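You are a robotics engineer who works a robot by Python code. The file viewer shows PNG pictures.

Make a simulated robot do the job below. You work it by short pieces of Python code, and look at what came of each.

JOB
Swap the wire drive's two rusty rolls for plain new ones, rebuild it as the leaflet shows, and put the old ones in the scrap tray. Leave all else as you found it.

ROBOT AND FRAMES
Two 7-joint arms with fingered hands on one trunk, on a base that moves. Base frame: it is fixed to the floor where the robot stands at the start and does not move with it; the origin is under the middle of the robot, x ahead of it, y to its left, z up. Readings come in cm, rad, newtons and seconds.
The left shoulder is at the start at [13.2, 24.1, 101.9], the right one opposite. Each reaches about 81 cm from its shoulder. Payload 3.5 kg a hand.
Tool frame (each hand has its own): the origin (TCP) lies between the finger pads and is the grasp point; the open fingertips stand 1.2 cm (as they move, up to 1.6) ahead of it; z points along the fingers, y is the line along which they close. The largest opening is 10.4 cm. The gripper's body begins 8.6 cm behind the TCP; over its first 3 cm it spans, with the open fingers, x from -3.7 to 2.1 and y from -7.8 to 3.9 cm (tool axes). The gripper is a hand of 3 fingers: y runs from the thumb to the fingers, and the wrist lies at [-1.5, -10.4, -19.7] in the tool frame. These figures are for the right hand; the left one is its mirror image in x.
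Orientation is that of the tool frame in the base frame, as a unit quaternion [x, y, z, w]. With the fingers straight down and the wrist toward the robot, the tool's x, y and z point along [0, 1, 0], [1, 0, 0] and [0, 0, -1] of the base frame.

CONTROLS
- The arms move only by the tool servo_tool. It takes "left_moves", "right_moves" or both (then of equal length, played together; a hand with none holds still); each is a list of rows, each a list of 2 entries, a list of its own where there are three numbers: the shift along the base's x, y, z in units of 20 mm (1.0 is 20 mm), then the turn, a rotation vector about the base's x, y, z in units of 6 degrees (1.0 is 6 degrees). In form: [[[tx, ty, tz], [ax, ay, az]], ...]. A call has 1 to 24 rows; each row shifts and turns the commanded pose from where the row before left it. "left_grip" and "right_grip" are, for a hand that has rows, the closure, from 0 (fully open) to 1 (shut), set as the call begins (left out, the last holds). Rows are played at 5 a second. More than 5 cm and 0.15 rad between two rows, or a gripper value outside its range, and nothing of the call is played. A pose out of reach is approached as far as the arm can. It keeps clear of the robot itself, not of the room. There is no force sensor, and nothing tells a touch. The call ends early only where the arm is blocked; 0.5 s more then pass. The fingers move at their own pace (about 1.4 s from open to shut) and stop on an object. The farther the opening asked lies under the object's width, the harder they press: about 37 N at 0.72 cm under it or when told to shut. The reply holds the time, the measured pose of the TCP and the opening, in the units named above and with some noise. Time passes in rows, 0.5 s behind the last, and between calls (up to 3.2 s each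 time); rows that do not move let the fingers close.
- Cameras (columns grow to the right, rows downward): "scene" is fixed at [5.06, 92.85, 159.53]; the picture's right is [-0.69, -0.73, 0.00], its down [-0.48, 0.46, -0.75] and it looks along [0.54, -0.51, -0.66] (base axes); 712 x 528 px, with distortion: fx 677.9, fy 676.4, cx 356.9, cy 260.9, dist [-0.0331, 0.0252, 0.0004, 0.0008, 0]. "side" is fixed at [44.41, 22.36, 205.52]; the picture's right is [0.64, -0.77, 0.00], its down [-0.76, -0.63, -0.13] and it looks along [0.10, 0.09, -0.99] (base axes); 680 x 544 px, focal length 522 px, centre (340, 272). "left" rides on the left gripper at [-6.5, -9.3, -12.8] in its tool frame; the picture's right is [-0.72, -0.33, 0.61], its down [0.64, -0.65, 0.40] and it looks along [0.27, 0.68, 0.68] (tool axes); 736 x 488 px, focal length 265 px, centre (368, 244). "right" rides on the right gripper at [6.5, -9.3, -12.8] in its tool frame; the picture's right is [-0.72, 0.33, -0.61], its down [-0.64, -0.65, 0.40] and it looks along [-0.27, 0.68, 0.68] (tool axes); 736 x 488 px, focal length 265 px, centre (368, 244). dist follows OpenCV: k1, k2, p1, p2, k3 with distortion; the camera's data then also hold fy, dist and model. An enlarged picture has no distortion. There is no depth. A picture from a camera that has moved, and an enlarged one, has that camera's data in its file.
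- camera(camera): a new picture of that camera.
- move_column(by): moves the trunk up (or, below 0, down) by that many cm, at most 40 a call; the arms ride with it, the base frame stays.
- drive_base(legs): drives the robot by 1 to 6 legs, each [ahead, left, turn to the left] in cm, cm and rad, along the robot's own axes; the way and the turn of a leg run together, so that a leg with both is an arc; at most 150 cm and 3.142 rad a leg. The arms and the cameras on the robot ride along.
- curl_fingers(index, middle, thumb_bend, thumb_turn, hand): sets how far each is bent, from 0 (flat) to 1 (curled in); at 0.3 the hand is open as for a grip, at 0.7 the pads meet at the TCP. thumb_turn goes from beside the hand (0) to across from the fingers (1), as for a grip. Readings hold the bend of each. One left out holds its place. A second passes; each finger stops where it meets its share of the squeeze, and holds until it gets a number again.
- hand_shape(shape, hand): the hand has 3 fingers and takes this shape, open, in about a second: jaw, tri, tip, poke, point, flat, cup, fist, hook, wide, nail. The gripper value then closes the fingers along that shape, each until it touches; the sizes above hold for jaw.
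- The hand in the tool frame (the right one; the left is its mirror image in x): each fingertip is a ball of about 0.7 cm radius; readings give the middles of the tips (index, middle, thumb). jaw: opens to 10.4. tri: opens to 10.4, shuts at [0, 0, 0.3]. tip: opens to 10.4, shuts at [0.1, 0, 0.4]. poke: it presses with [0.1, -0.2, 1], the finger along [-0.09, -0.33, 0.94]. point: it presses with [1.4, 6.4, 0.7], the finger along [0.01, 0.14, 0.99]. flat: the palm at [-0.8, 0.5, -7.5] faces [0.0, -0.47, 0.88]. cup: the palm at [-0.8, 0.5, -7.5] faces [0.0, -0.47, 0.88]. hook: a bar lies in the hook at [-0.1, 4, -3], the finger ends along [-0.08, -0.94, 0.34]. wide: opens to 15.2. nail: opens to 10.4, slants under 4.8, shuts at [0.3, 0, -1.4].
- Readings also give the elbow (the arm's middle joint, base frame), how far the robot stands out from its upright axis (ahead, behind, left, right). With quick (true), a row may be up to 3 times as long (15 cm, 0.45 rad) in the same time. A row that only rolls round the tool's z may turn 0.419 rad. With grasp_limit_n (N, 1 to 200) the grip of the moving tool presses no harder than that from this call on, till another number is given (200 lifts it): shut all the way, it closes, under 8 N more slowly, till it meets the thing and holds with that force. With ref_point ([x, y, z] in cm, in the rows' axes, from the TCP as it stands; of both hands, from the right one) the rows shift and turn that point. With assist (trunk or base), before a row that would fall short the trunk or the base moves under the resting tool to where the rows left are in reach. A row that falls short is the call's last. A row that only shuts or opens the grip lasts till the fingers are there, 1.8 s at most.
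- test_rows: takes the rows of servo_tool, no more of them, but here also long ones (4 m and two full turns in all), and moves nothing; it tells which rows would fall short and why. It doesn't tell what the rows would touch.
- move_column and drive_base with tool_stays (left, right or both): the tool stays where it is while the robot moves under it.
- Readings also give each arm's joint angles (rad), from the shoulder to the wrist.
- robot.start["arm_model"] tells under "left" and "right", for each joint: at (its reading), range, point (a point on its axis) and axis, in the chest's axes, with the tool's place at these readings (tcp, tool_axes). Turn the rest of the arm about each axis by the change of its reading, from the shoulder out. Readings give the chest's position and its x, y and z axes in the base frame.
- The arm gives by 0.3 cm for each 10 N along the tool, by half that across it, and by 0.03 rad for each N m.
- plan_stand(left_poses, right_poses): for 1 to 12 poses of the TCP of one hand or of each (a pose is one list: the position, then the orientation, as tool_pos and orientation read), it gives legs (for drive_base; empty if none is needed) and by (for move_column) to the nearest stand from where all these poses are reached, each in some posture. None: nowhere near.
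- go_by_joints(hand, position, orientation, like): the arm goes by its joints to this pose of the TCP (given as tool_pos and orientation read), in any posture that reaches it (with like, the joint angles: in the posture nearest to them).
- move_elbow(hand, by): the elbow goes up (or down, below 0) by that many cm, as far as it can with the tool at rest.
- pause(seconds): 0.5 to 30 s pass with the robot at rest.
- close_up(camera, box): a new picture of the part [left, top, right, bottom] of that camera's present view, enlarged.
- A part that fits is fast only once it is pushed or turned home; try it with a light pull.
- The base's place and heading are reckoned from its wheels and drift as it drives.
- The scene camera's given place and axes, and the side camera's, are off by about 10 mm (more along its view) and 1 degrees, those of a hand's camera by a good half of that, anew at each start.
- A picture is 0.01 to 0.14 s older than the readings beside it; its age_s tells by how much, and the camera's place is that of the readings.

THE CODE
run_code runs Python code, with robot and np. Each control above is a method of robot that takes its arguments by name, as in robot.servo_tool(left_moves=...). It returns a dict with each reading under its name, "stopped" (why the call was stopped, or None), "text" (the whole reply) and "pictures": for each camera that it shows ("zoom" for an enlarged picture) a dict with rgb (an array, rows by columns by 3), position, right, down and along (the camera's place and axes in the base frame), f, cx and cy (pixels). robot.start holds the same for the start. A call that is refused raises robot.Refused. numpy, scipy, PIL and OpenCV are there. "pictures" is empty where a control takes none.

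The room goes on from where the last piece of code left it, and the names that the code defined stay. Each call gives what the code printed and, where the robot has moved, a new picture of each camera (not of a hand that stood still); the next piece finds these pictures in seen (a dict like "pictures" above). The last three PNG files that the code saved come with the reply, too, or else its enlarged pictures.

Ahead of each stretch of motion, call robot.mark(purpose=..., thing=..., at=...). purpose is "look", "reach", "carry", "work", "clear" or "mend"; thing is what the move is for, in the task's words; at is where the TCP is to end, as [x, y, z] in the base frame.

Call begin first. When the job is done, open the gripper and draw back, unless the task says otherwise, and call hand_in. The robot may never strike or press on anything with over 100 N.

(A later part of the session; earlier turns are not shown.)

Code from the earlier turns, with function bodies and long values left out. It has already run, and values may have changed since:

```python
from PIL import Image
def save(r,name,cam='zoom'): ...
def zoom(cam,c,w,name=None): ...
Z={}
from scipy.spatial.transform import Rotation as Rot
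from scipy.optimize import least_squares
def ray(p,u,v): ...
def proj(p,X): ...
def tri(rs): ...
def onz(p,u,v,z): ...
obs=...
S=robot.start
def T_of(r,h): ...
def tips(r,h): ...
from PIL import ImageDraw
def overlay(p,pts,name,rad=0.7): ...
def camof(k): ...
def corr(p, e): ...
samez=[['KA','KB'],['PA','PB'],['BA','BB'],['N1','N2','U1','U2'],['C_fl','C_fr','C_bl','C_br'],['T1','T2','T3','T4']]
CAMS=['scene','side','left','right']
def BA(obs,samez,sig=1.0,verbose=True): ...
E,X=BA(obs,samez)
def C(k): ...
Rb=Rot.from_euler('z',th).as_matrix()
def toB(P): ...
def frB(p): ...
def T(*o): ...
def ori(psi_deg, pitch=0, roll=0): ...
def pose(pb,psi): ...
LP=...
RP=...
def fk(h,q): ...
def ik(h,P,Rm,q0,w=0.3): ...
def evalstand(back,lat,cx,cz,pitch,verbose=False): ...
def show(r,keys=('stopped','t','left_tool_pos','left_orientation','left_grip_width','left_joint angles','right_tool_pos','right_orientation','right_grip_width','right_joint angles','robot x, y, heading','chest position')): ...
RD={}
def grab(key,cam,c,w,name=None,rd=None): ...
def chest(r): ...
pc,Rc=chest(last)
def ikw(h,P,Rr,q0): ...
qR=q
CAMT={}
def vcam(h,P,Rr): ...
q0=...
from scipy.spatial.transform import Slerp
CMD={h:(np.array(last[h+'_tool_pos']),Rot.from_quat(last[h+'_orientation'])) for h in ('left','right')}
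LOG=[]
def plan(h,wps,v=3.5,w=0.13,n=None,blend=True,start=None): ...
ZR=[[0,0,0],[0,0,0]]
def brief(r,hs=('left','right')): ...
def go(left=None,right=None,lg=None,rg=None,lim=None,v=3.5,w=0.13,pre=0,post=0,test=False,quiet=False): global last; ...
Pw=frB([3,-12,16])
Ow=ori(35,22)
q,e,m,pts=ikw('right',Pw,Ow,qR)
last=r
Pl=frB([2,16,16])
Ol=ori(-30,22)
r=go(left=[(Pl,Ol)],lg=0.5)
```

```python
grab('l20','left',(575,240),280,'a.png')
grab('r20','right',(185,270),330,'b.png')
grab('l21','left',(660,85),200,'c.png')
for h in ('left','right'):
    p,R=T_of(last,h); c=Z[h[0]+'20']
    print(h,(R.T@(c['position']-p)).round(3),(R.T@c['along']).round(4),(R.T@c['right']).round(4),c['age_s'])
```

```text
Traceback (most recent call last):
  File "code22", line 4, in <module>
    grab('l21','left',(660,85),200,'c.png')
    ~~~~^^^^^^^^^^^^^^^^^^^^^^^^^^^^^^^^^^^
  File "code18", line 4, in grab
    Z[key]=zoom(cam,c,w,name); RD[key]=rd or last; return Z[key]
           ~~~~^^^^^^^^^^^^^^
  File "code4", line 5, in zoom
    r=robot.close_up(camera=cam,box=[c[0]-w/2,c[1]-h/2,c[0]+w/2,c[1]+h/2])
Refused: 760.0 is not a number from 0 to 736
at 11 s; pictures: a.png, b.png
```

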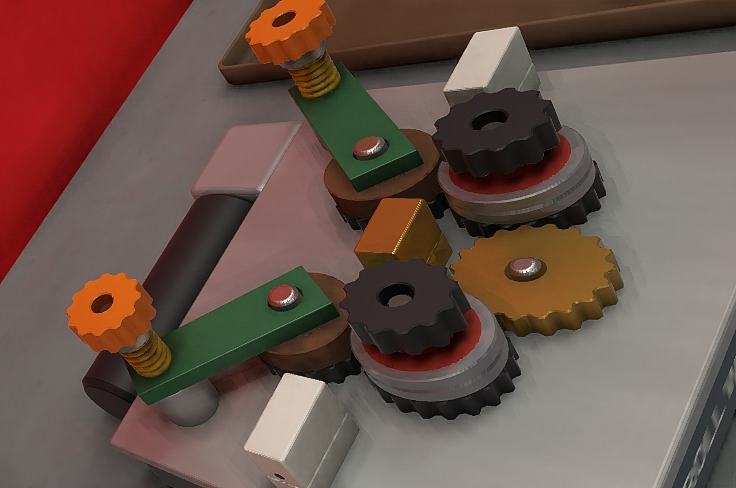

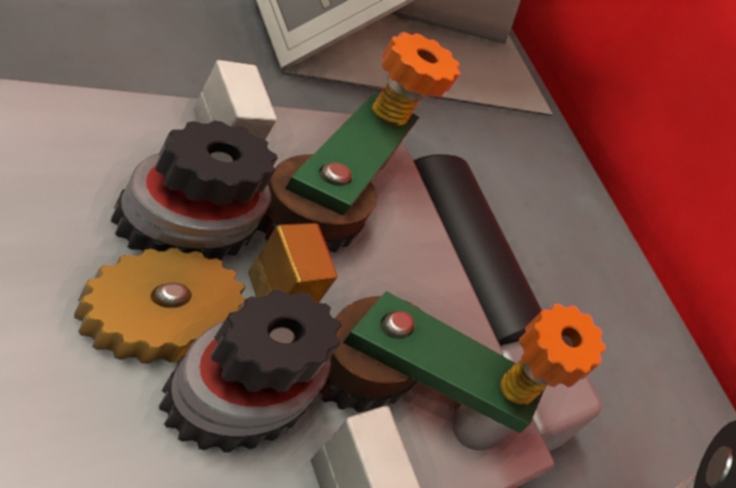

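```python
def zoom(cam,c,w,name=None):
    W,H={'scene':(712,528),'side':(680,544),'left':(736,488),'right':(736,488)}[cam]
    h=w*H/W; x0=float(np.clip(c[0]-w/2,0,W-w)); y0=float(np.clip(c[1]-h/2,0,H-h))
    r=robot.close_up(camera=cam,box=[x0,y0,x0+w,y0+h])
    p=r['pictures']['zoom']
    if name: Image.fromarray(p['rgb']).save(name)
    return p
grab('l21','left',(636,85),200,'c.png')
for h in ('left','right'):
    p,R=T_of(last,h); c=Z[h[0]+'20']
    print(h,(R.T@(c['position']-p)).round(3),(R.T@c['along']).round(4),(R.T@c['right']).round(4),c['age_s'])
def add(key,**pts):
    for k,uv in pts.items():
        obs.setdefault(k,[]); obs[k]=[o for o in obs[k] if o[0]!=key]+[(key,)+tuple(uv)]
add('l10',KA=(112,275),PA=(263,298),PB=(430,168),BA=(346,324),BB=(536,181),G=(464,318),C_bl=(56,388))
add('r10',KA=(354,48),KB=(610,233),PA=(361,175),PB=(487,259),BA=(293,232),BB=(436,322),G=(338,314),C_fl=(18,268))
add('r11',N1=(535,198),N2=(670,181),U2=(83,369))
add('l20',KA=(102,303),KB=(284,19),PA=(283,294),PB=(369,145),BA=(397,295),BB=(490,120),G=(525,265),C_bl=(111,442))
add('r20',KA=(427,55),KB=(571,337),PA=(337,171),PB=(400,322),BA=(223,152),BB=(286,330),G=(172,292),C_br=(553,461))
def grp(k):
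    c=camof(k)
    if c in('scene','side'): return None
    return (c,tuple(np.round(Z[k]['position'],2)))
G0={grp('l1'),grp('r1')}
def drift(p,d):
    R=Rot.from_euler('z',d[2]).as_matrix(); q=dict(p); c0=np.array([60,23,0.])
    q['position']=R@(p['position']-c0)+c0+[d[0],d[1],0]
    for a in('right','down','along'): q[a]=R@p[a]
    return q
def BA2(verbose=True,sp=0.06,sr=0.002):
    global E,X,GE,DR
    names=[k for k in obs if len(obs[k])>1]
    X0=np.array([X[k] if k in X else tri([ray(Z[c],u,v) for c,u,v in obs[k]])[0] for k in names])
    keys=sorted({c for k in names for c,u,v in obs[k]}); gs=sorted({grp(c) for c in keys if grp(c)})
    ng=len(gs); byc={c:[(i,u,v) for i,k in enumerate(names) for cc,u,v in obs[k] if cc==c] for c in keys}
    def cams(x):
        Ex=x[:24].reshape(4,6); D=x[24:27]; Gx=x[27:27+6*ng].reshape(-1,6); out={}
        for c in keys:
            p=Z[c]; g=grp(c)
            if g:
                p=corr(p,Gx[gs.index(g)])
                if g in G0: p=drift(p,D)
            out[c]=corr(p,Ex[CAMS.index(camof(c))])
        return out
    def res(x):
        cc=cams(x); P=x[27+6*ng:].reshape(-1,3); r=[]
        for c in keys:
            for i,u,v in byc[c]: r+=list((proj(cc[c],P[i])-[u,v])/(2.5 if names[i][0]=='T' else 1.0))
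        for g in samez:
            zs=np.array([P[names.index(k)][2] for k in g if k in names]); r+=list((zs-zs.mean())/0.02)
        Ex=x[:24].reshape(4,6)
        for i in range(4):
            s=1.2 if i<2 else 0.55
            r+=list(Ex[i,:3]/(s*np.array([0.6,0.6,1.2])))+list(Ex[i,3:]/(s*0.011))
        r+=list(x[24:27]/[0.6,0.6,0.012])
        r+=list((x[27:27+6*ng].reshape(-1,6)/[sp,sp,sp,sr,sr,sr]).ravel())
        return np.array(r)
    s=least_squares(res,np.r_[np.concatenate([E[c] for c in CAMS]),np.zeros(3+6*ng),X0.ravel()],method='lm')
    E=dict(zip(CAMS,s.x[:24].reshape(4,6))); X=dict(X); X.update(zip(names,s.x[27+6*ng:].reshape(-1,3)))
    GE=dict(zip(gs,s.x[27:27+6*ng].reshape(-1,6))); DR=s.x[24:27]
    sd=np.sqrt(np.diag(np.linalg.inv(s.jac.T@s.jac))); cc=cams(s.x)
    if verbose:
        print('cost',round(s.cost,1),len(s.fun)-len(s.x),'drift',DR.round(3))
        for i,c in enumerate(CAMS): print(c,E[c][:3].round(2),np.degrees(E[c][3:]).round(2),'sd',sd[6*i:6*i+3].round(2))
        for g in gs: print(g[0],np.array(g[1]),GE[g][:3].round(2),np.degrees(GE[g][3:]).round(2))
        for i,k in enumerate(names):
            bad=[(c,(proj(cc[c],X[k])-[u,v]).round(1).tolist()) for c,u,v in obs[k] if np.abs(proj(cc[c],X[k])-[u,v]).max()>2]
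            print(k,toB(X[k]).round(2),sd[27+6*ng+3*i:30+6*ng+3*i].round(2),bad)
def C(k):
    p=Z[k]; g=grp(k)
    if g in GE:
        p=corr(p,GE[g])
        if g in G0: p=drift(p,DR)
    return corr(p,E[camof(k)])
BA2()
```

```text
left [ -6.42   -9.238 -12.932] [0.268  0.6838 0.6786] [-0.7189 -0.3269  0.6133] 0.108
right [  6.392  -9.227 -12.86 ] [-0.2689  0.6847  0.6773] [-0.72    0.3241 -0.6136] 0.104
cost 40.6 153 drift [ 0.226 -0.182 -0.005]
scene [-0.96 -0.38 -0.01] [0.48 1.5  0.76] sd [0.34 0.26 0.54]
side [ 0.65 -0.3   1.11] [-0.21  0.28  0.51] sd [0.4  0.42 0.49]
left [ 0.37 -0.02 -0.52] [-0.44  0.25 -0.35] sd [0.16 0.18 0.17]
right [-0.23  0.28  1.13] [ 0.37 -0.19  0.1 ] sd [0.16 0.16 0.15]
left [ 28.13  27.88 128.38] [-0.03 -0.   -0.01] [-0.02 -0.03 -0.01]
left [ 34.19  38.69 128.36] [ 0.01  0.   -0.01] [0.02 0.04 0.01]
left [ 42.96  35.98 115.06] [ 0.03 -0.    0.02] [-0.05  0.02 -0.04]
right [ 38.     4.   130.66] [ 0.03  0.   -0.02] [0.04 0.07 0.03]
right [ 50.95  18.8  130.63] [-0.02  0.02 -0.02] [ 0.06 -0.13 -0.05]
right [ 53.59   6.28 114.78] [-0.02 -0.01  0.04] [-0.07  0.03  0.02]
KA [5.3  6.97 6.59] [0.13 0.13 0.21] []
KB [ 5.23 -7.78  6.58] [0.13 0.13 0.21] []
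PA [2.01 3.2  2.86] [0.12 0.13 0.22] []
PB [ 1.98 -3.98  2.85] [0.12 0.13 0.22] []
BA [-1.78  3.23  3.77] [0.12 0.12 0.21] []
BB [-1.83 -3.94  3.77] [0.12 0.12 0.21] []
G [-3.04 -0.35  0.81] [0.12 0.12 0.22] []
N1 [  6.62 -40.25  -3.26] [0.22 0.24 0.25] []
N2 [ 11.7  -49.92  -3.25] [0.27 0.29 0.25] []
U1 [ -0.67 -21.09  -3.25] [0.16 0.17 0.25] []
U2 [ -7.64 -20.94  -3.26] [0.15 0.17 0.25] []
C_fl [-6.92  9.83 -0.52] [0.14 0.13 0.23] []
C_fr [ -7.02 -10.57  -0.51] [0.13 0.14 0.23] []
C_bl [ 7.8   9.72 -0.5 ] [0.14 0.15 0.23] []
C_br [  7.71 -10.59  -0.51] [0.15 0.14 0.23] []
T1 [-1.01 36.61 -2.22] [0.23 0.24 0.28] []
T2 [-10.28  36.46  -2.22] [0.23 0.23 0.28] []
T3 [-10.33  50.03  -2.22] [0.26 0.28 0.28] [('sd4', [1.4, 2.8])]
T4 [-0.99 50.07 -2.22] [0.26 0.29 0.28] []
at 11 s; pictures: c.png
```

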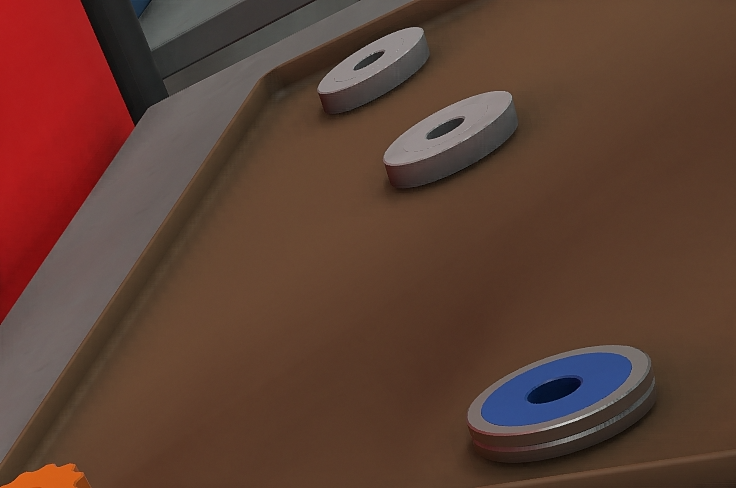

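```python
add('l21',N1=(445,128),N2=(369,61),U1=(554,390))
BA2(verbose=False)
grab('l22','left',(362,290),180); overlay(corr(Z['l22'],E['left']),tips(last,'left'),'a.png')
overlay(corr(Z['rf'],E['right']),tips(S,'right'),'b.png')
grab('sc20','scene',(405,130),200); overlay(C('sc20'),list(tips(last,'left'))+list(tips(last,'right')),'c.png')
```

```text
at 11 s; pictures: a.png, b.png, c.png
```

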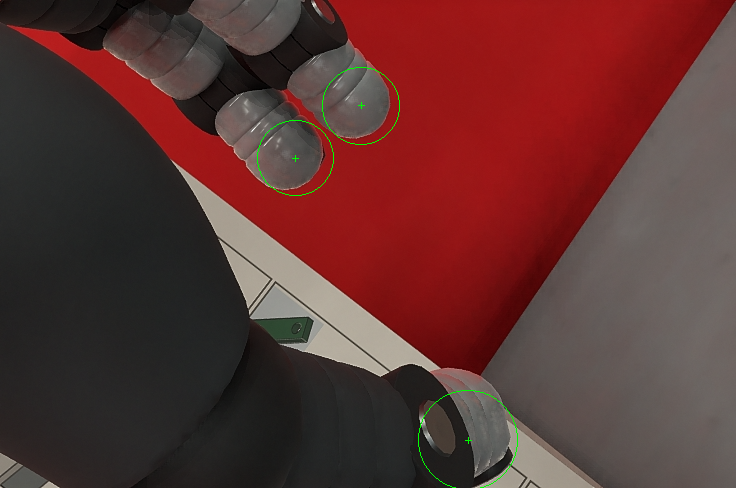

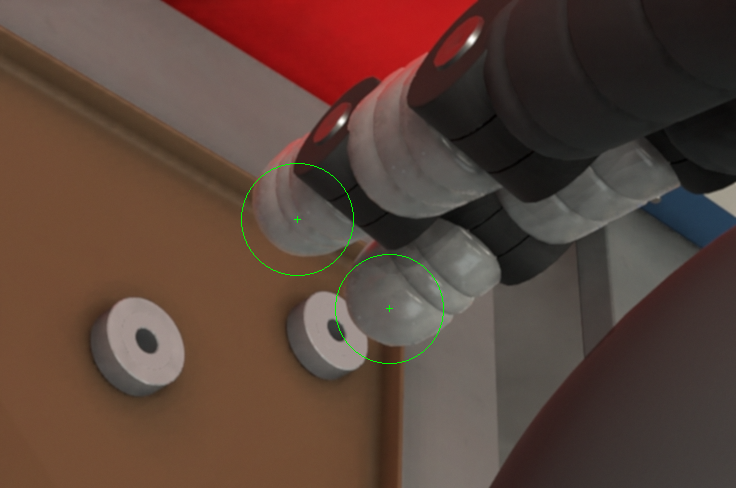

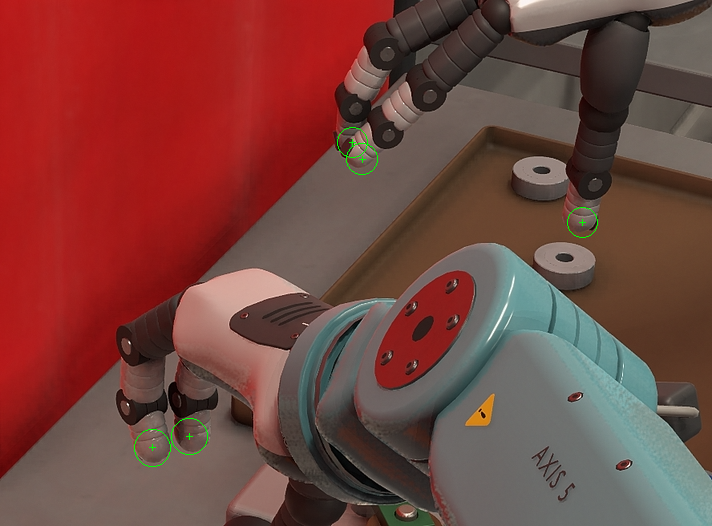

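```python
FIX=[]  # (picture key, world point, u, v, sd_cm)
def tipsw(key,h,rd):
    # fingertips tied to the picture's own camera pose (hand cameras), else to the reading
    if camof(key)==h:
        p,R=toolfromcam(Z[key],h); return p+np.array(rd[h+'_fingertips'])@R.T
    return tips(rd,h)
MP={'left':np.array([-6.45,-9.29,-12.9]),'right':np.array([6.45,-9.29,-12.9])}
MR={}
for h,s in (('left',1),('right',-1)):
    M=np.array([[-0.7195,-0.3265*s,0.613*s],[0.641*s,-0.6517,0.405],[0.268*s,0.6842,0.678]]).T
    U,_,Vt=np.linalg.svd(M); MR[h]=U@Vt
def toolfromcam(c,h):
    M=np.stack([c['right'],c['down'],c['along']],1); U,_,Vt=np.linalg.svd(M); R=U@Vt@MR[h].T
    return c['position']-R@MP[h],R
for k,h in (('l20','left'),('r20','right'),('l10','left'),('r10','right')):
    p,R=toolfromcam(Z[k],h); p2,R2=T_of(RD[k],h); print(k,(p-p2).round(2),np.degrees(Rot.from_matrix(R@R2.T).as_rotvec()).round(2))
t=tipsw('l22','left',last); FIX+=[('l22',t[0],355,103,.06),('l22',t[1],288,154,.06)]
t=tipsw('lf','left',S); FIX+=[('lf',t[0],412,217,.08),('lf',t[1],330,300,.06)]
t=tipsw('rf','right',S); FIX+=[('rf',t[0],306,203,.08),('rf',t[1],397,295,.06)]
t=tips(last,'left'); FIX+=[('sc20',t[1],151,446,.12),('sc20',t[0],193,436,.12)]
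t=tips(last,'right'); FIX+=[('sc20',t[2],581,221,.12),('sc20',t[0],361,154,.12)]
import inspect
def BA2(verbose=True,sp=0.04,sr=0.0015):
    global E,X,GE,DR
    names=[k for k in obs if len(obs[k])>1]
    X0=np.array([X[k] if k in X else tri([ray(C(c),u,v) for c,u,v in obs[k]])[0] for k in names])
    keys=sorted({c for k in names for c,u,v in obs[k]}); gs=sorted({grp(c) for c in keys if grp(c)})
    ng=len(gs); byc={c:np.array([(i,u,v) for i,k in enumerate(names) for cc,u,v in obs[k] if cc==c]) for c in keys}
    wt=np.array([2.5 if k[0]=='T' else 1.0 for k in names])
    def cams(x):
        Ex=x[:24].reshape(4,6); D=x[24:27]; Gx=x[27:27+6*ng].reshape(-1,6); out={}
        for c in keys:
            p=Z[c]; g=grp(c)
            if g:
                p=corr(p,Gx[gs.index(g)])
                if g in G0: p=drift(p,D)
            out[c]=corr(p,Ex[CAMS.index(camof(c))])
        return out
    def res(x):
        cc=cams(x); P=x[27+6*ng:].reshape(-1,3); r=[]; Ex=x[:24].reshape(4,6)
        for c in keys:
            ii=byc[c][:,0].astype(int); r+=list(((proj(cc[c],P[ii]).T-byc[c][:,1:])/wt[ii,None]).ravel())
        for c,W,u,v,s in FIX:
            p=corr(Z[c],Ex[CAMS.index(camof(c))]); r+=list((proj(p,W)-[u,v])/p['f']*((W-p['position'])@p['along'])/s)
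        for g in samez:
            zs=np.array([P[names.index(k)][2] for k in g if k in names]); r+=list((zs-zs.mean())/0.02)
        for i in range(4):
            s=1.2 if i<2 else 0.55
            r+=list(Ex[i,:3]/(s*np.array([0.6,0.6,1.4])))+list(Ex[i,3:]/(s*0.011))
        r+=list(x[24:27]/[0.6,0.6,0.012])
        r+=list((x[27:27+6*ng].reshape(-1,6)/[sp,sp,sp,sr,sr,sr]).ravel())
        return np.array(r)
    s=least_squares(res,np.r_[np.concatenate([E[c] for c in CAMS]),DR,np.zeros(6*ng),X0.ravel()],method='lm')
    E=dict(zip(CAMS,s.x[:24].reshape(4,6))); X=dict(X); X.update(zip(names,s.x[27+6*ng:].reshape(-1,3)))
    GE=dict(zip(gs,s.x[27:27+6*ng].reshape(-1,6))); DR=s.x[24:27]
    sd=np.sqrt(np.diag(np.linalg.inv(s.jac.T@s.jac))); cc=cams(s.x)
    if verbose:
        print('cost',round(s.cost,1),len(s.fun)-len(s.x),'drift',DR.round(3))
        for i,c in enumerate(CAMS): print(c,E[c][:3].round(2),np.degrees(E[c][3:]).round(2),'sd',sd[6*i:6*i+3].round(2))
        for g in gs: print(g[0],np.array(g[1]),GE[g][:3].round(2),np.degrees(GE[g][3:]).round(2))
        for i,k in enumerate(names):
            bad=[(c,(proj(cc[c],X[k])-[u,v]).round(1).tolist()) for c,u,v in obs[k] if np.abs(proj(cc[c],X[k])-[u,v]).max()>2]
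            print(k,toB(X[k]).round(2),sd[27+6*ng+3*i:30+6*ng+3*i].round(2),bad)
BA2(verbose=False)
cen=np.mean([X[k] for k in ['C_fl','C_fr','C_bl','C_br']],0)
dl=(X['KA']-X['KB']+X['PA']-X['PB']+X['C_fl']-X['C_fr']+X['C_bl']-X['C_br']); th=np.arctan2(dl[1],dl[0])-np.pi/2; Rb=Rot.from_euler('z',th).as_matrix()
print(cen,np.degrees(th)); BA2()
def circ(p,d,c,r,col=(0,255,0),n=48):
    a=np.linspace(0,2*np.pi,n+1); P=np.array(c)+r*np.stack([np.cos(a),np.sin(a),0*a],1); uv=proj(p,P).T
    for u,v in uv: d.point([u,v],fill=col)
def draw(key,circles,name,lines=(),p=None,scale=1):
    p=dict(p or C(key)); im=Image.fromarray(p['rgb']).copy()
    if scale!=1:
        im=im.resize((im.width*scale,im.height*scale),Image.BICUBIC); p['f']*=scale; p['cx']=(p['cx']+.5)*scale-.5; p['cy']=(p['cy']+.5)*scale-.5
    d=ImageDraw.Draw(im)
    for c in circles: circ(p,d,*c,n=96)
    for L in lines: d.line([tuple(x) for x in proj(p,np.array(L)).T],fill=(0,255,255))
    im.save(name)
up=np.array([0,0,1.])
def atz(k,z): return np.r_[X[k][:2],cen[2]+z]
cs=[(X['KA'],1.5),(X['KA'],.45),(X['KA']-1.2*up,1.5),(atz('KA',3.08),.75),(atz('KA',4.8),.85),(atz('KA',0),1.05),(X['PA'],.35),(atz('PA',3.08),.53),(atz('PA',2.3),1.85),(atz('PA',1.1),1.85)]
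draw('sc5',cs,'a.png',scale=2)
draw('l21',[(X['N1'],1.85),(X['N1'],.53),(X['N1']-1.2*up,1.85),(X['U1'],1.85),(X['U1']-1.2*up,1.85)],'b.png',scale=2)
```

```text
l20 [0.04 0.03 0.04] [0.04 0.04 0.01]
r20 [ 0.1   0.01 -0.  ] [ 0.09 -0.01 -0.1 ]
l10 [0.15 0.13 0.08] [-0.1   0.07  0.04]
r10 [ 0.09 -0.02 -0.07] [-0.06  0.05 -0.07]
[60.70047739 23.31154552 89.62230001] 17.53742467553317
cost 50.6 179 drift [ 0.281 -0.161 -0.006]
scene [-1.2  -0.39  0.16] [0.4  1.63 0.87] sd [0.24 0.16 0.3 ]
side [ 0.84 -0.31  1.46] [-0.22  0.17  0.69] sd [0.38 0.41 0.26]
left [ 0.47  0.06 -0.43] [-0.48  0.26 -0.25] sd [0.05 0.06 0.09]
right [-0.46  0.44  1.25] [ 0.35 -0.17  0.27] sd [0.06 0.06 0.08]
left [ 28.13  27.88 128.38] [-0.01  0.   -0.  ] [-0.   -0.02  0.  ]
left [ 34.19  38.69 128.36] [ 0.   -0.01 -0.  ] [ 0.05  0.01 -0.01]
left [ 42.96  35.98 115.06] [ 0.04  0.   -0.  ] [-0.05  0.06 -0.01]
right [ 38.     4.   130.66] [ 0.02  0.   -0.01] [0.04 0.06 0.01]
right [ 50.95  18.8  130.63] [-0.   -0.   -0.01] [ 0.05 -0.06 -0.02]
right [ 53.59   6.28 114.78] [ 0.   -0.02  0.02] [-0.03  0.05  0.03]
KA [4.88 7.37 7.09] [0.06 0.04 0.06] []
KB [ 4.87 -7.35  7.08] [0.07 0.05 0.06] []
PA [1.6  3.6  3.36] [0.06 0.04 0.07] []
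PB [ 1.61 -3.57  3.36] [0.06 0.05 0.07] []
BA [-2.18  3.6   4.28] [0.06 0.04 0.07] []
BB [-2.2  -3.56  4.27] [0.06 0.05 0.07] []
G [-3.43  0.02  1.32] [0.06 0.05 0.07] []
N1 [  6.4  -39.71  -2.75] [0.13 0.13 0.11] []
N2 [ 11.52 -49.33  -2.74] [0.16 0.16 0.11] []
U1 [ -0.96 -20.64  -2.75] [0.09 0.08 0.1 ] []
U2 [ -7.92 -20.54  -2.75] [0.09 0.08 0.1 ] []
C_fl [-7.350e+00  1.017e+01 -1.000e-02] [0.07 0.06 0.08] []
C_fr [ -7.36 -10.19   0.  ] [0.07 0.07 0.08] []
C_bl [7.350e+00 1.015e+01 1.000e-02] [0.08 0.05 0.08] []
C_br [  7.35 -10.13  -0.  ] [0.09 0.06 0.08] []
T1 [-1.58 36.97 -1.69] [0.16 0.14 0.19] []
T2 [-10.84  36.76  -1.69] [0.14 0.14 0.19] []
T3 [-10.96  50.33  -1.68] [0.16 0.15 0.19] [('sd4', [1.5, 2.8])]
T4 [-1.63 50.41 -1.69] [0.17 0.15 0.19] []
at 11 s; pictures: a.png, b.png
```

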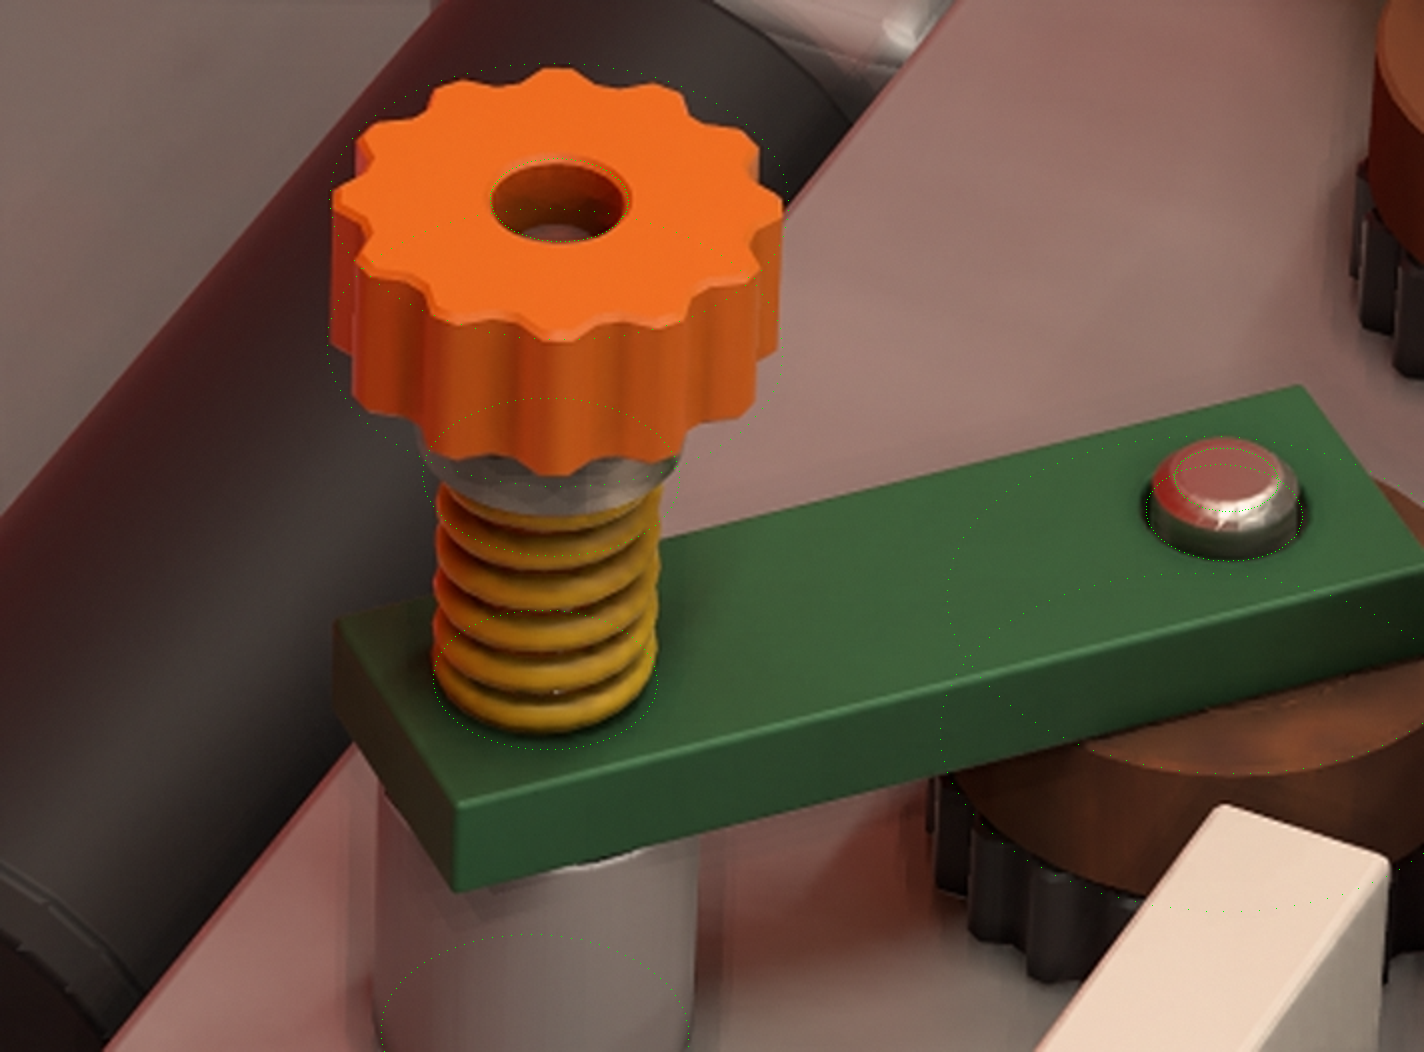

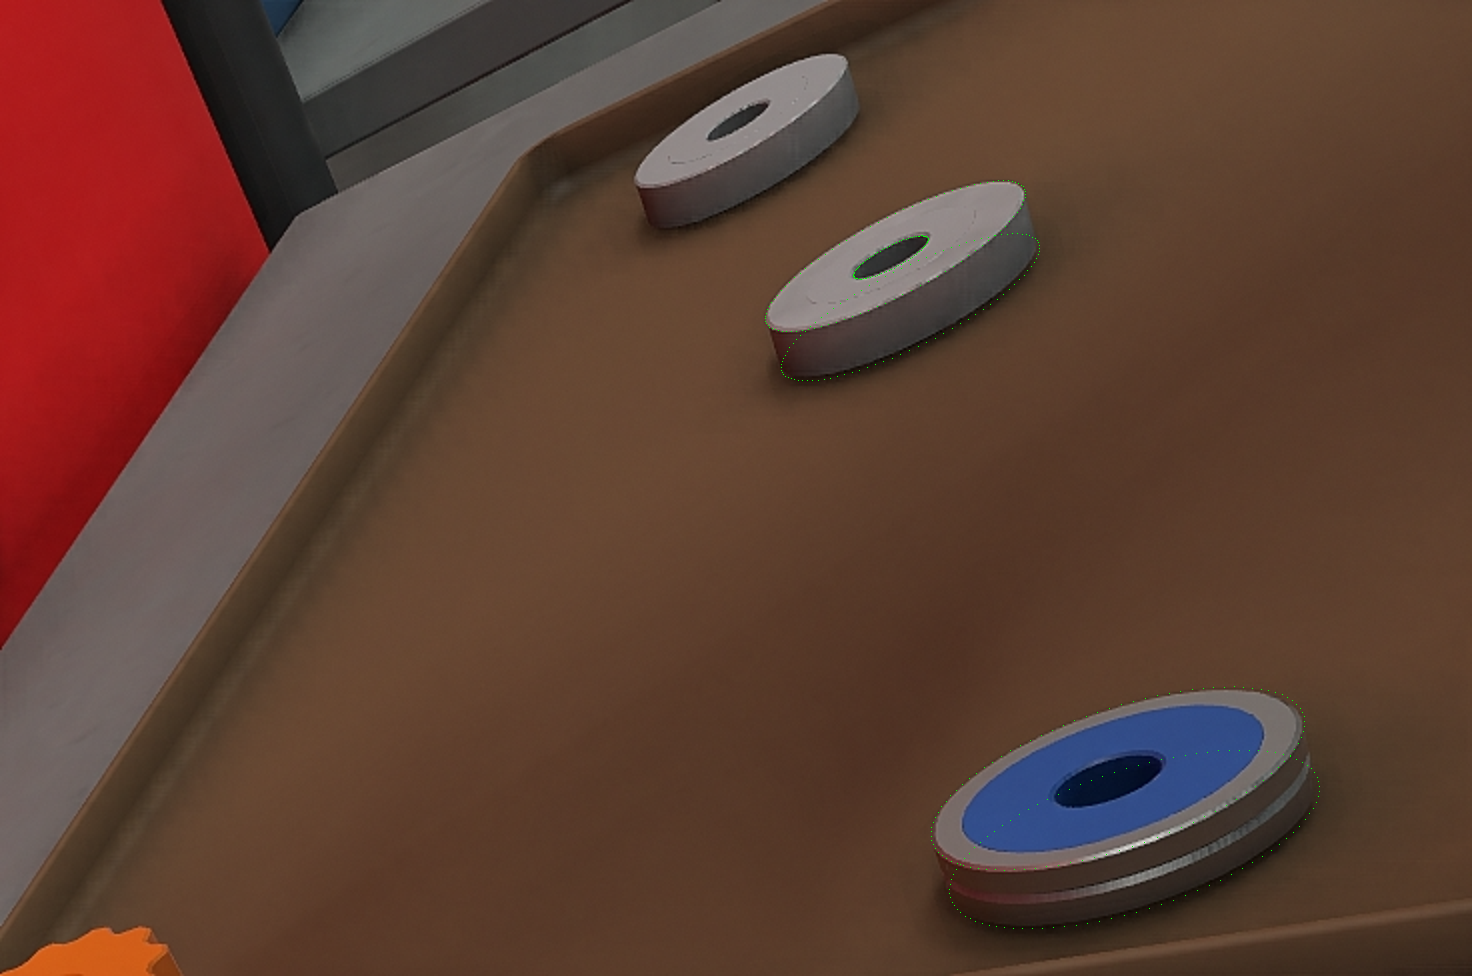

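```python
print('drive foot',T(('sc3',134,441),('l10',76,430)))
grab('sc21','scene',(395,270),130,'a.png')
grab('l23','left',(650,370),150,'b.png')
pL=corr(Z['l23'],E['left']); ps=C('sc21')
for key,p,nm in (('sc21',ps,'a.png'),('l23',pL,'b.png')):
    L=[[frB([-7.05,9.85,z]),frB([7.05,9.85,z])] for z in (-4.25,)]+[[frB([-7.05,9.85,z]),frB([-7.05,-9.85,z])] for z in (-4.25,)]
    draw(key,[],nm,lines=L,p=p,scale=2)
```

```text
drive foot (array([ 6.83, 10.26, -3.63]), array([0.04, 0.04]))
at 11 s; pictures: a.png, b.png
```

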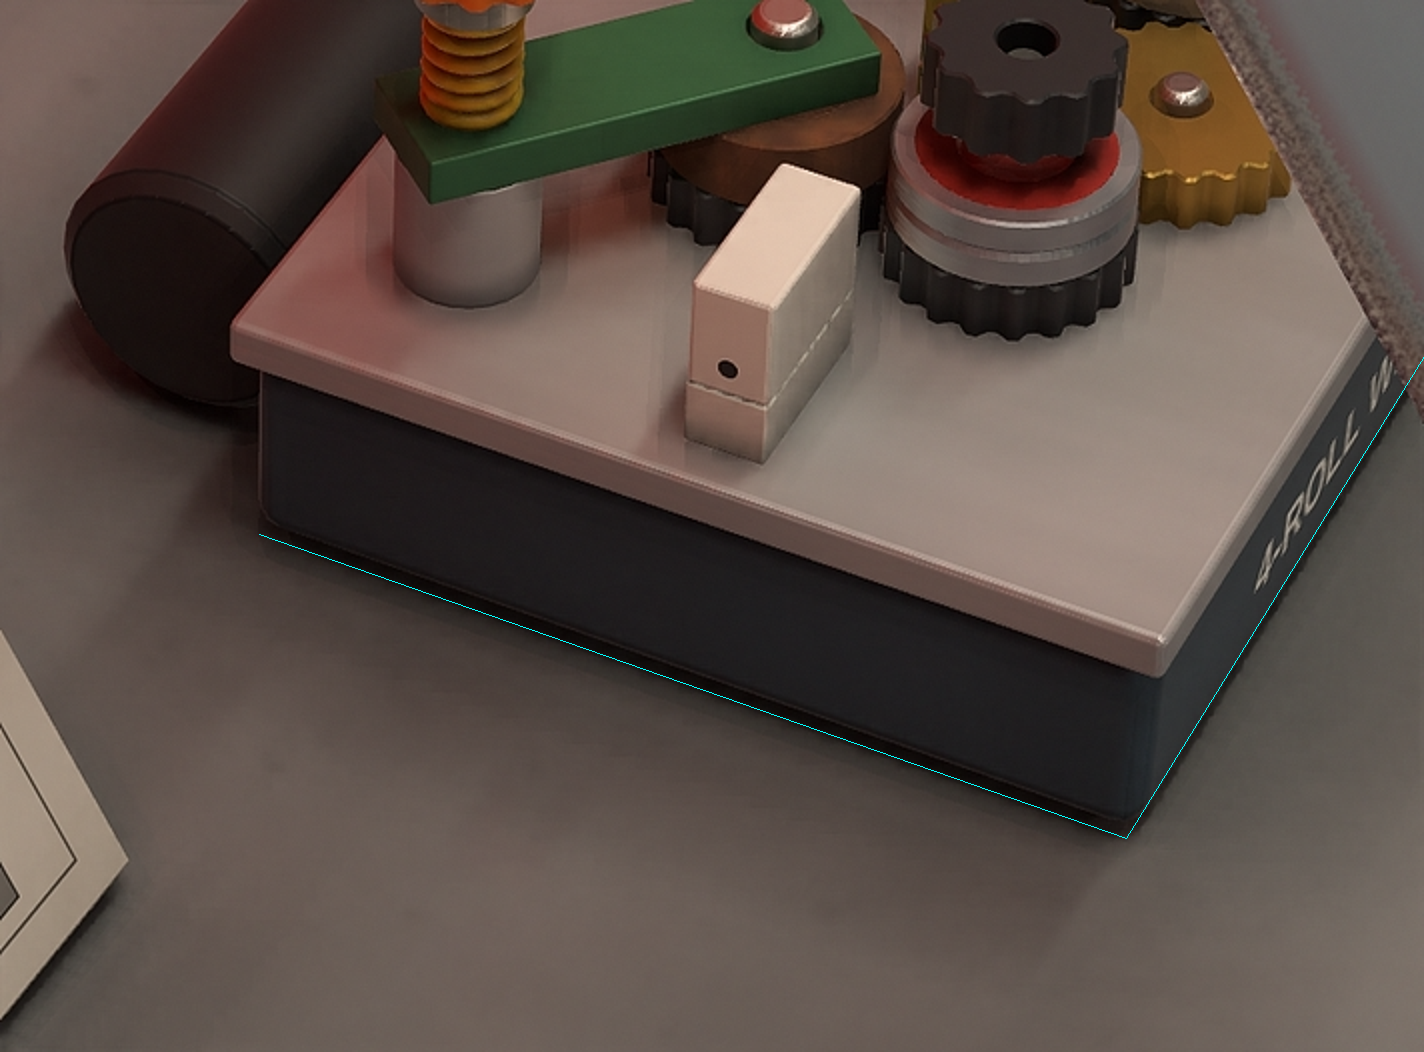

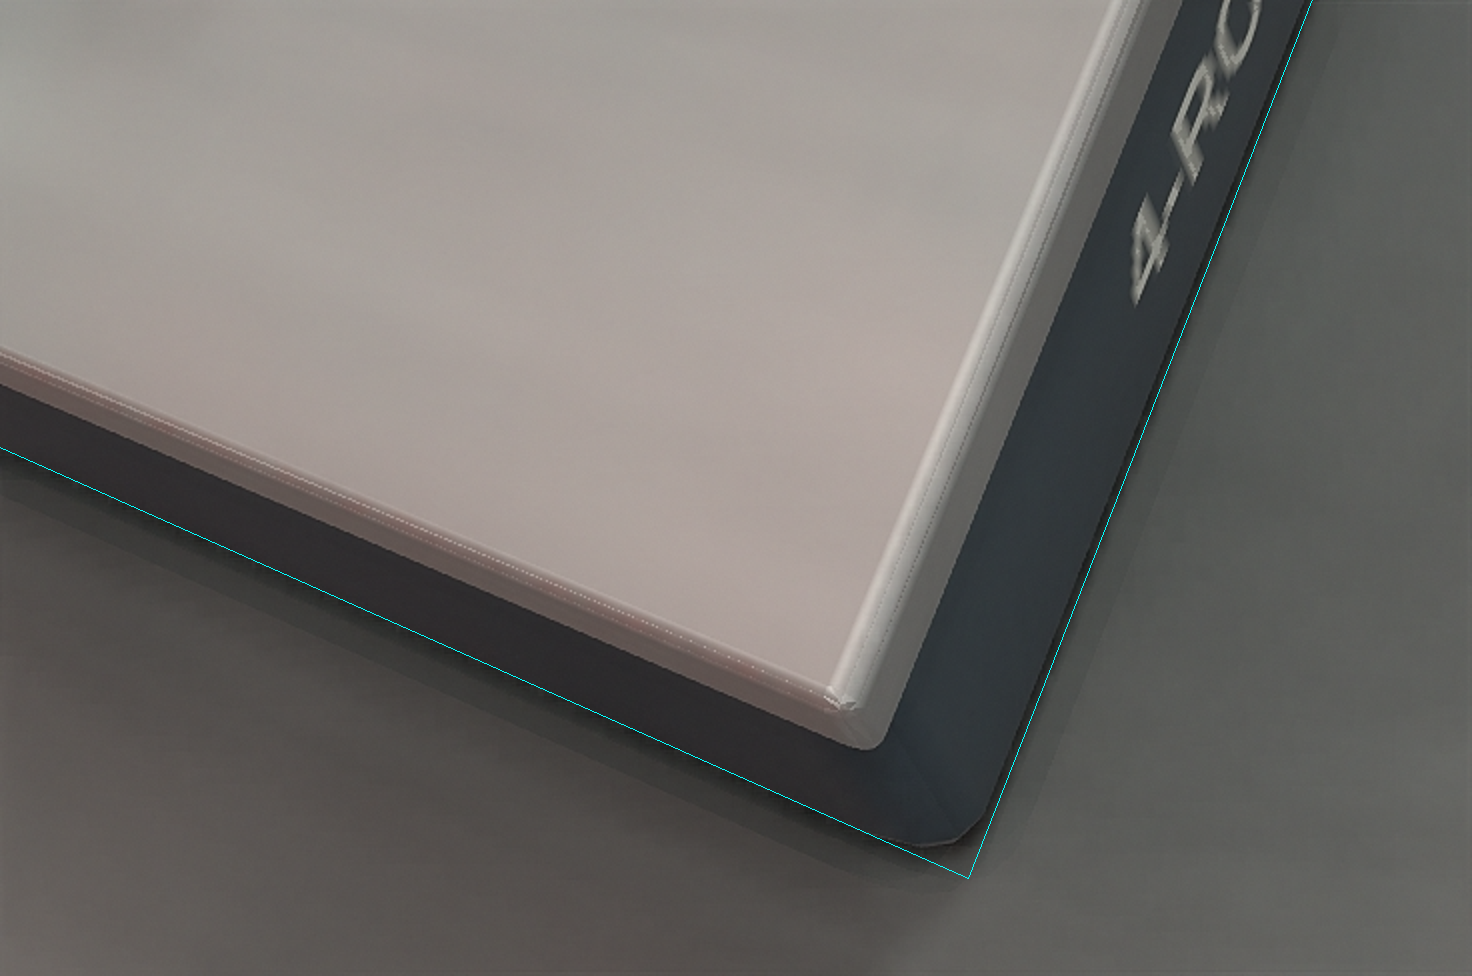

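```python
ZB=-4.2; ZT=-3.95
def meas(h,r=None):
    r=r or last
    c=r['pictures'].get(h) or robot.camera(camera=h)['pictures'][h]
    p,R=toolfromcam(c,h); return p,Rot.from_matrix(R)
def sync(h): CMD[h]=meas(h)
def brief(r,hs=('left','right')):
    if r['stopped']: print('STOPPED',r['stopped'])
    for h in hs:
        P,O=meas(h,r); dP=P-CMD[h][0]; dO=np.degrees((O*CMD[h][1].inv()).as_rotvec()); P2,_=T_of(r,h)
        print(h,'t',r['t'],'B',toB(P).round(2),'err',(dP@Rb).round(2),'rd',((P2-CMD[h][0])@Rb).round(2),'deg',(dO@Rb).round(2),'w',r[h+'_grip_width'],'tips',r[h+'_fingertips'],'q',np.round(r[h+'_joint angles'],2))
def tcp_for(Pb,O,off):
    # TCP such that the tool-frame point off lies at bench point Pb
    return frB(Pb)-O.apply(off)
def mark(purpose,thing,P): robot.mark(purpose=purpose,thing=thing,at=[float(x) for x in np.round(P,1)])
CMD['left']=(lambda p,R:(p,Rot.from_matrix(R)))(*toolfromcam(Z['l20'],'left'))
CMD['right']=(lambda p,R:(p,Rot.from_matrix(R)))(*toolfromcam(Z['r20'],'right'))
KA=toB(X['KA']); KB=toB(X['KB']); PA=toB(X['PA']); PB=toB(X['PB'])
OA=ori(-41); OB=ori(41)
gK=tcp_for([KA[0],KA[1],6.45],OA,[0.27,0.05,0.35])
W=[(gK+4*up,OA),(gK,OA,1.5)]
go(left=W,test=True)
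mark('reach','left orange knob',gK)
r=go(left=W,v=2.5,w=0.1)
grab('l30','left',(385,300),200)
overlay(corr(Z['l30'],E['left']),tipsw('l30','left',last),'a.png')
draw('l30',[(X['KA'],1.47),(X['KA'],.45),(X['PA'],.35),(X['PB'],.35)],'b.png',scale=2)
```

```text
left 6 every row is in reach
left fingertips at the last pose, as now bent (base frame): [[65.7, 29.7, 95.9], [66.3, 31.3, 95.9], [59.8, 32.8, 96.0]]
left t 12.6 B [4.7  7.24 6.79] err [ 0.04  0.03 -0.01] rd [-0.11  0.01 -0.09] deg [-0.16 -0.45  0.38] w 5.12 tips [[-0.65, 3.24, 0.25], [1.09, 3.29, 0.37], [0.06, -3.44, 0.3]] q [ 1.95  0.67 -2.15  1.78  1.32 -0.53  0.59]
at 13 s; pictures: scene, left, side, a.png, b.png
```

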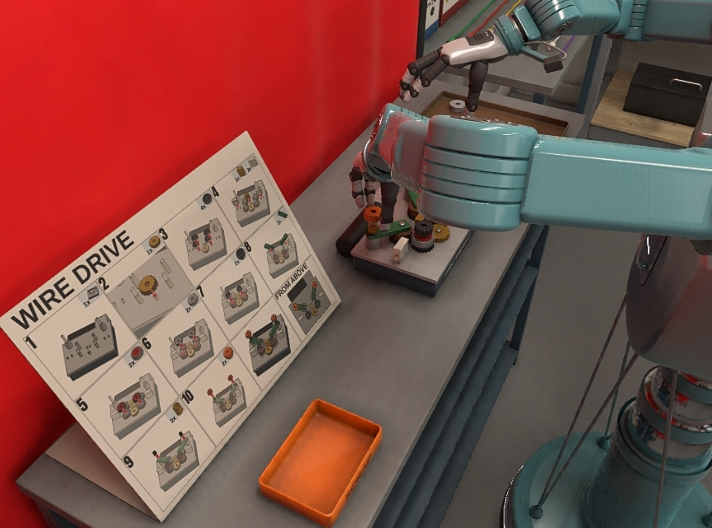

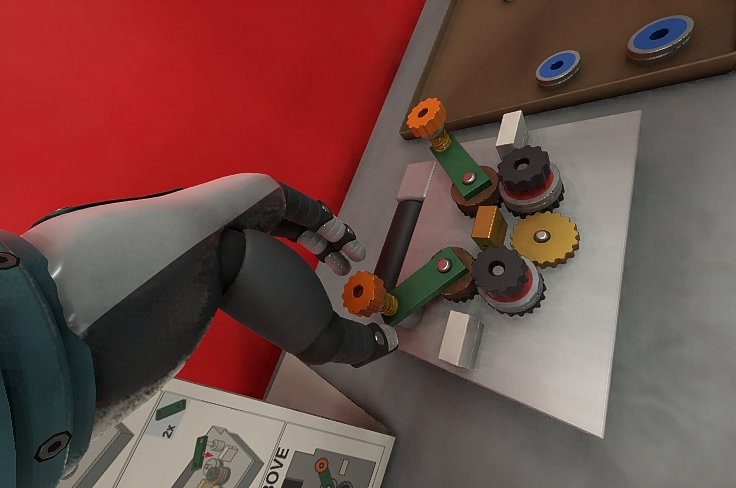

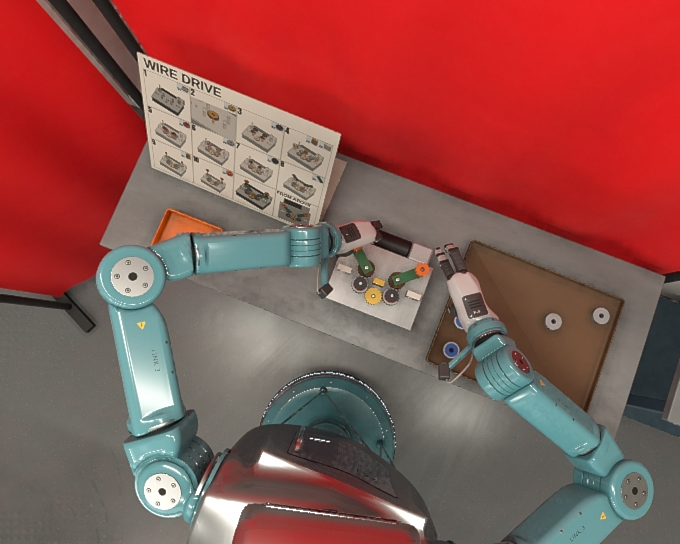

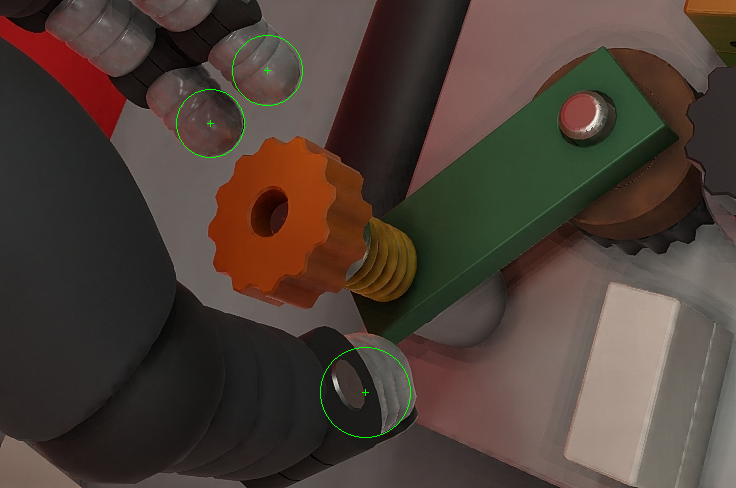

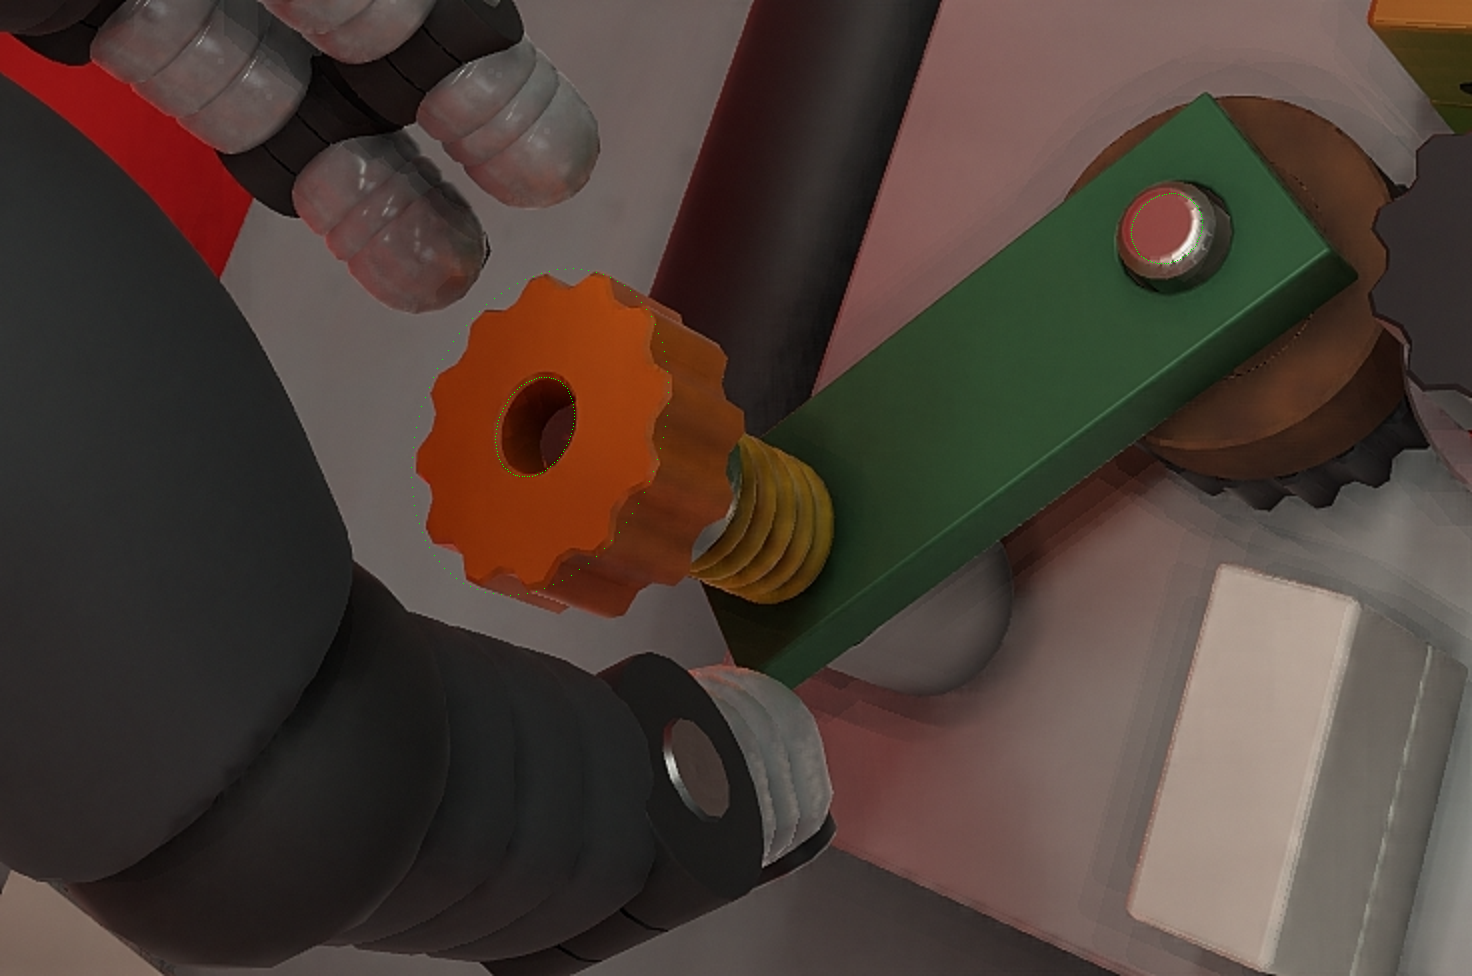

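```python
mark('work','left orange knob',gK)
r=go(left=[],lg=1.0,post=1,lim=30)
grab('l31','left',(385,300),200,'a.png')
grab('sc31','scene',(385,215),119,'b.png')
print(r['left_bend'])
```

```text
left t 14.5 B [4.69 7.21 6.78] err [ 0.02  0.   -0.02] rd [-0.12 -0.02 -0.09] deg [-0.19 -0.42  0.4 ] w 2.27 tips [[-0.64, 1.75, 0.46], [1.08, 1.74, 0.27], [-0.16, -1.66, 0.27]] q [ 1.95  0.67 -2.15  1.78  1.32 -0.53  0.59]
[0.63, 0.62, 0.61, 1.0]
at 15 s; pictures: scene, left, side, a.png, b.png
```

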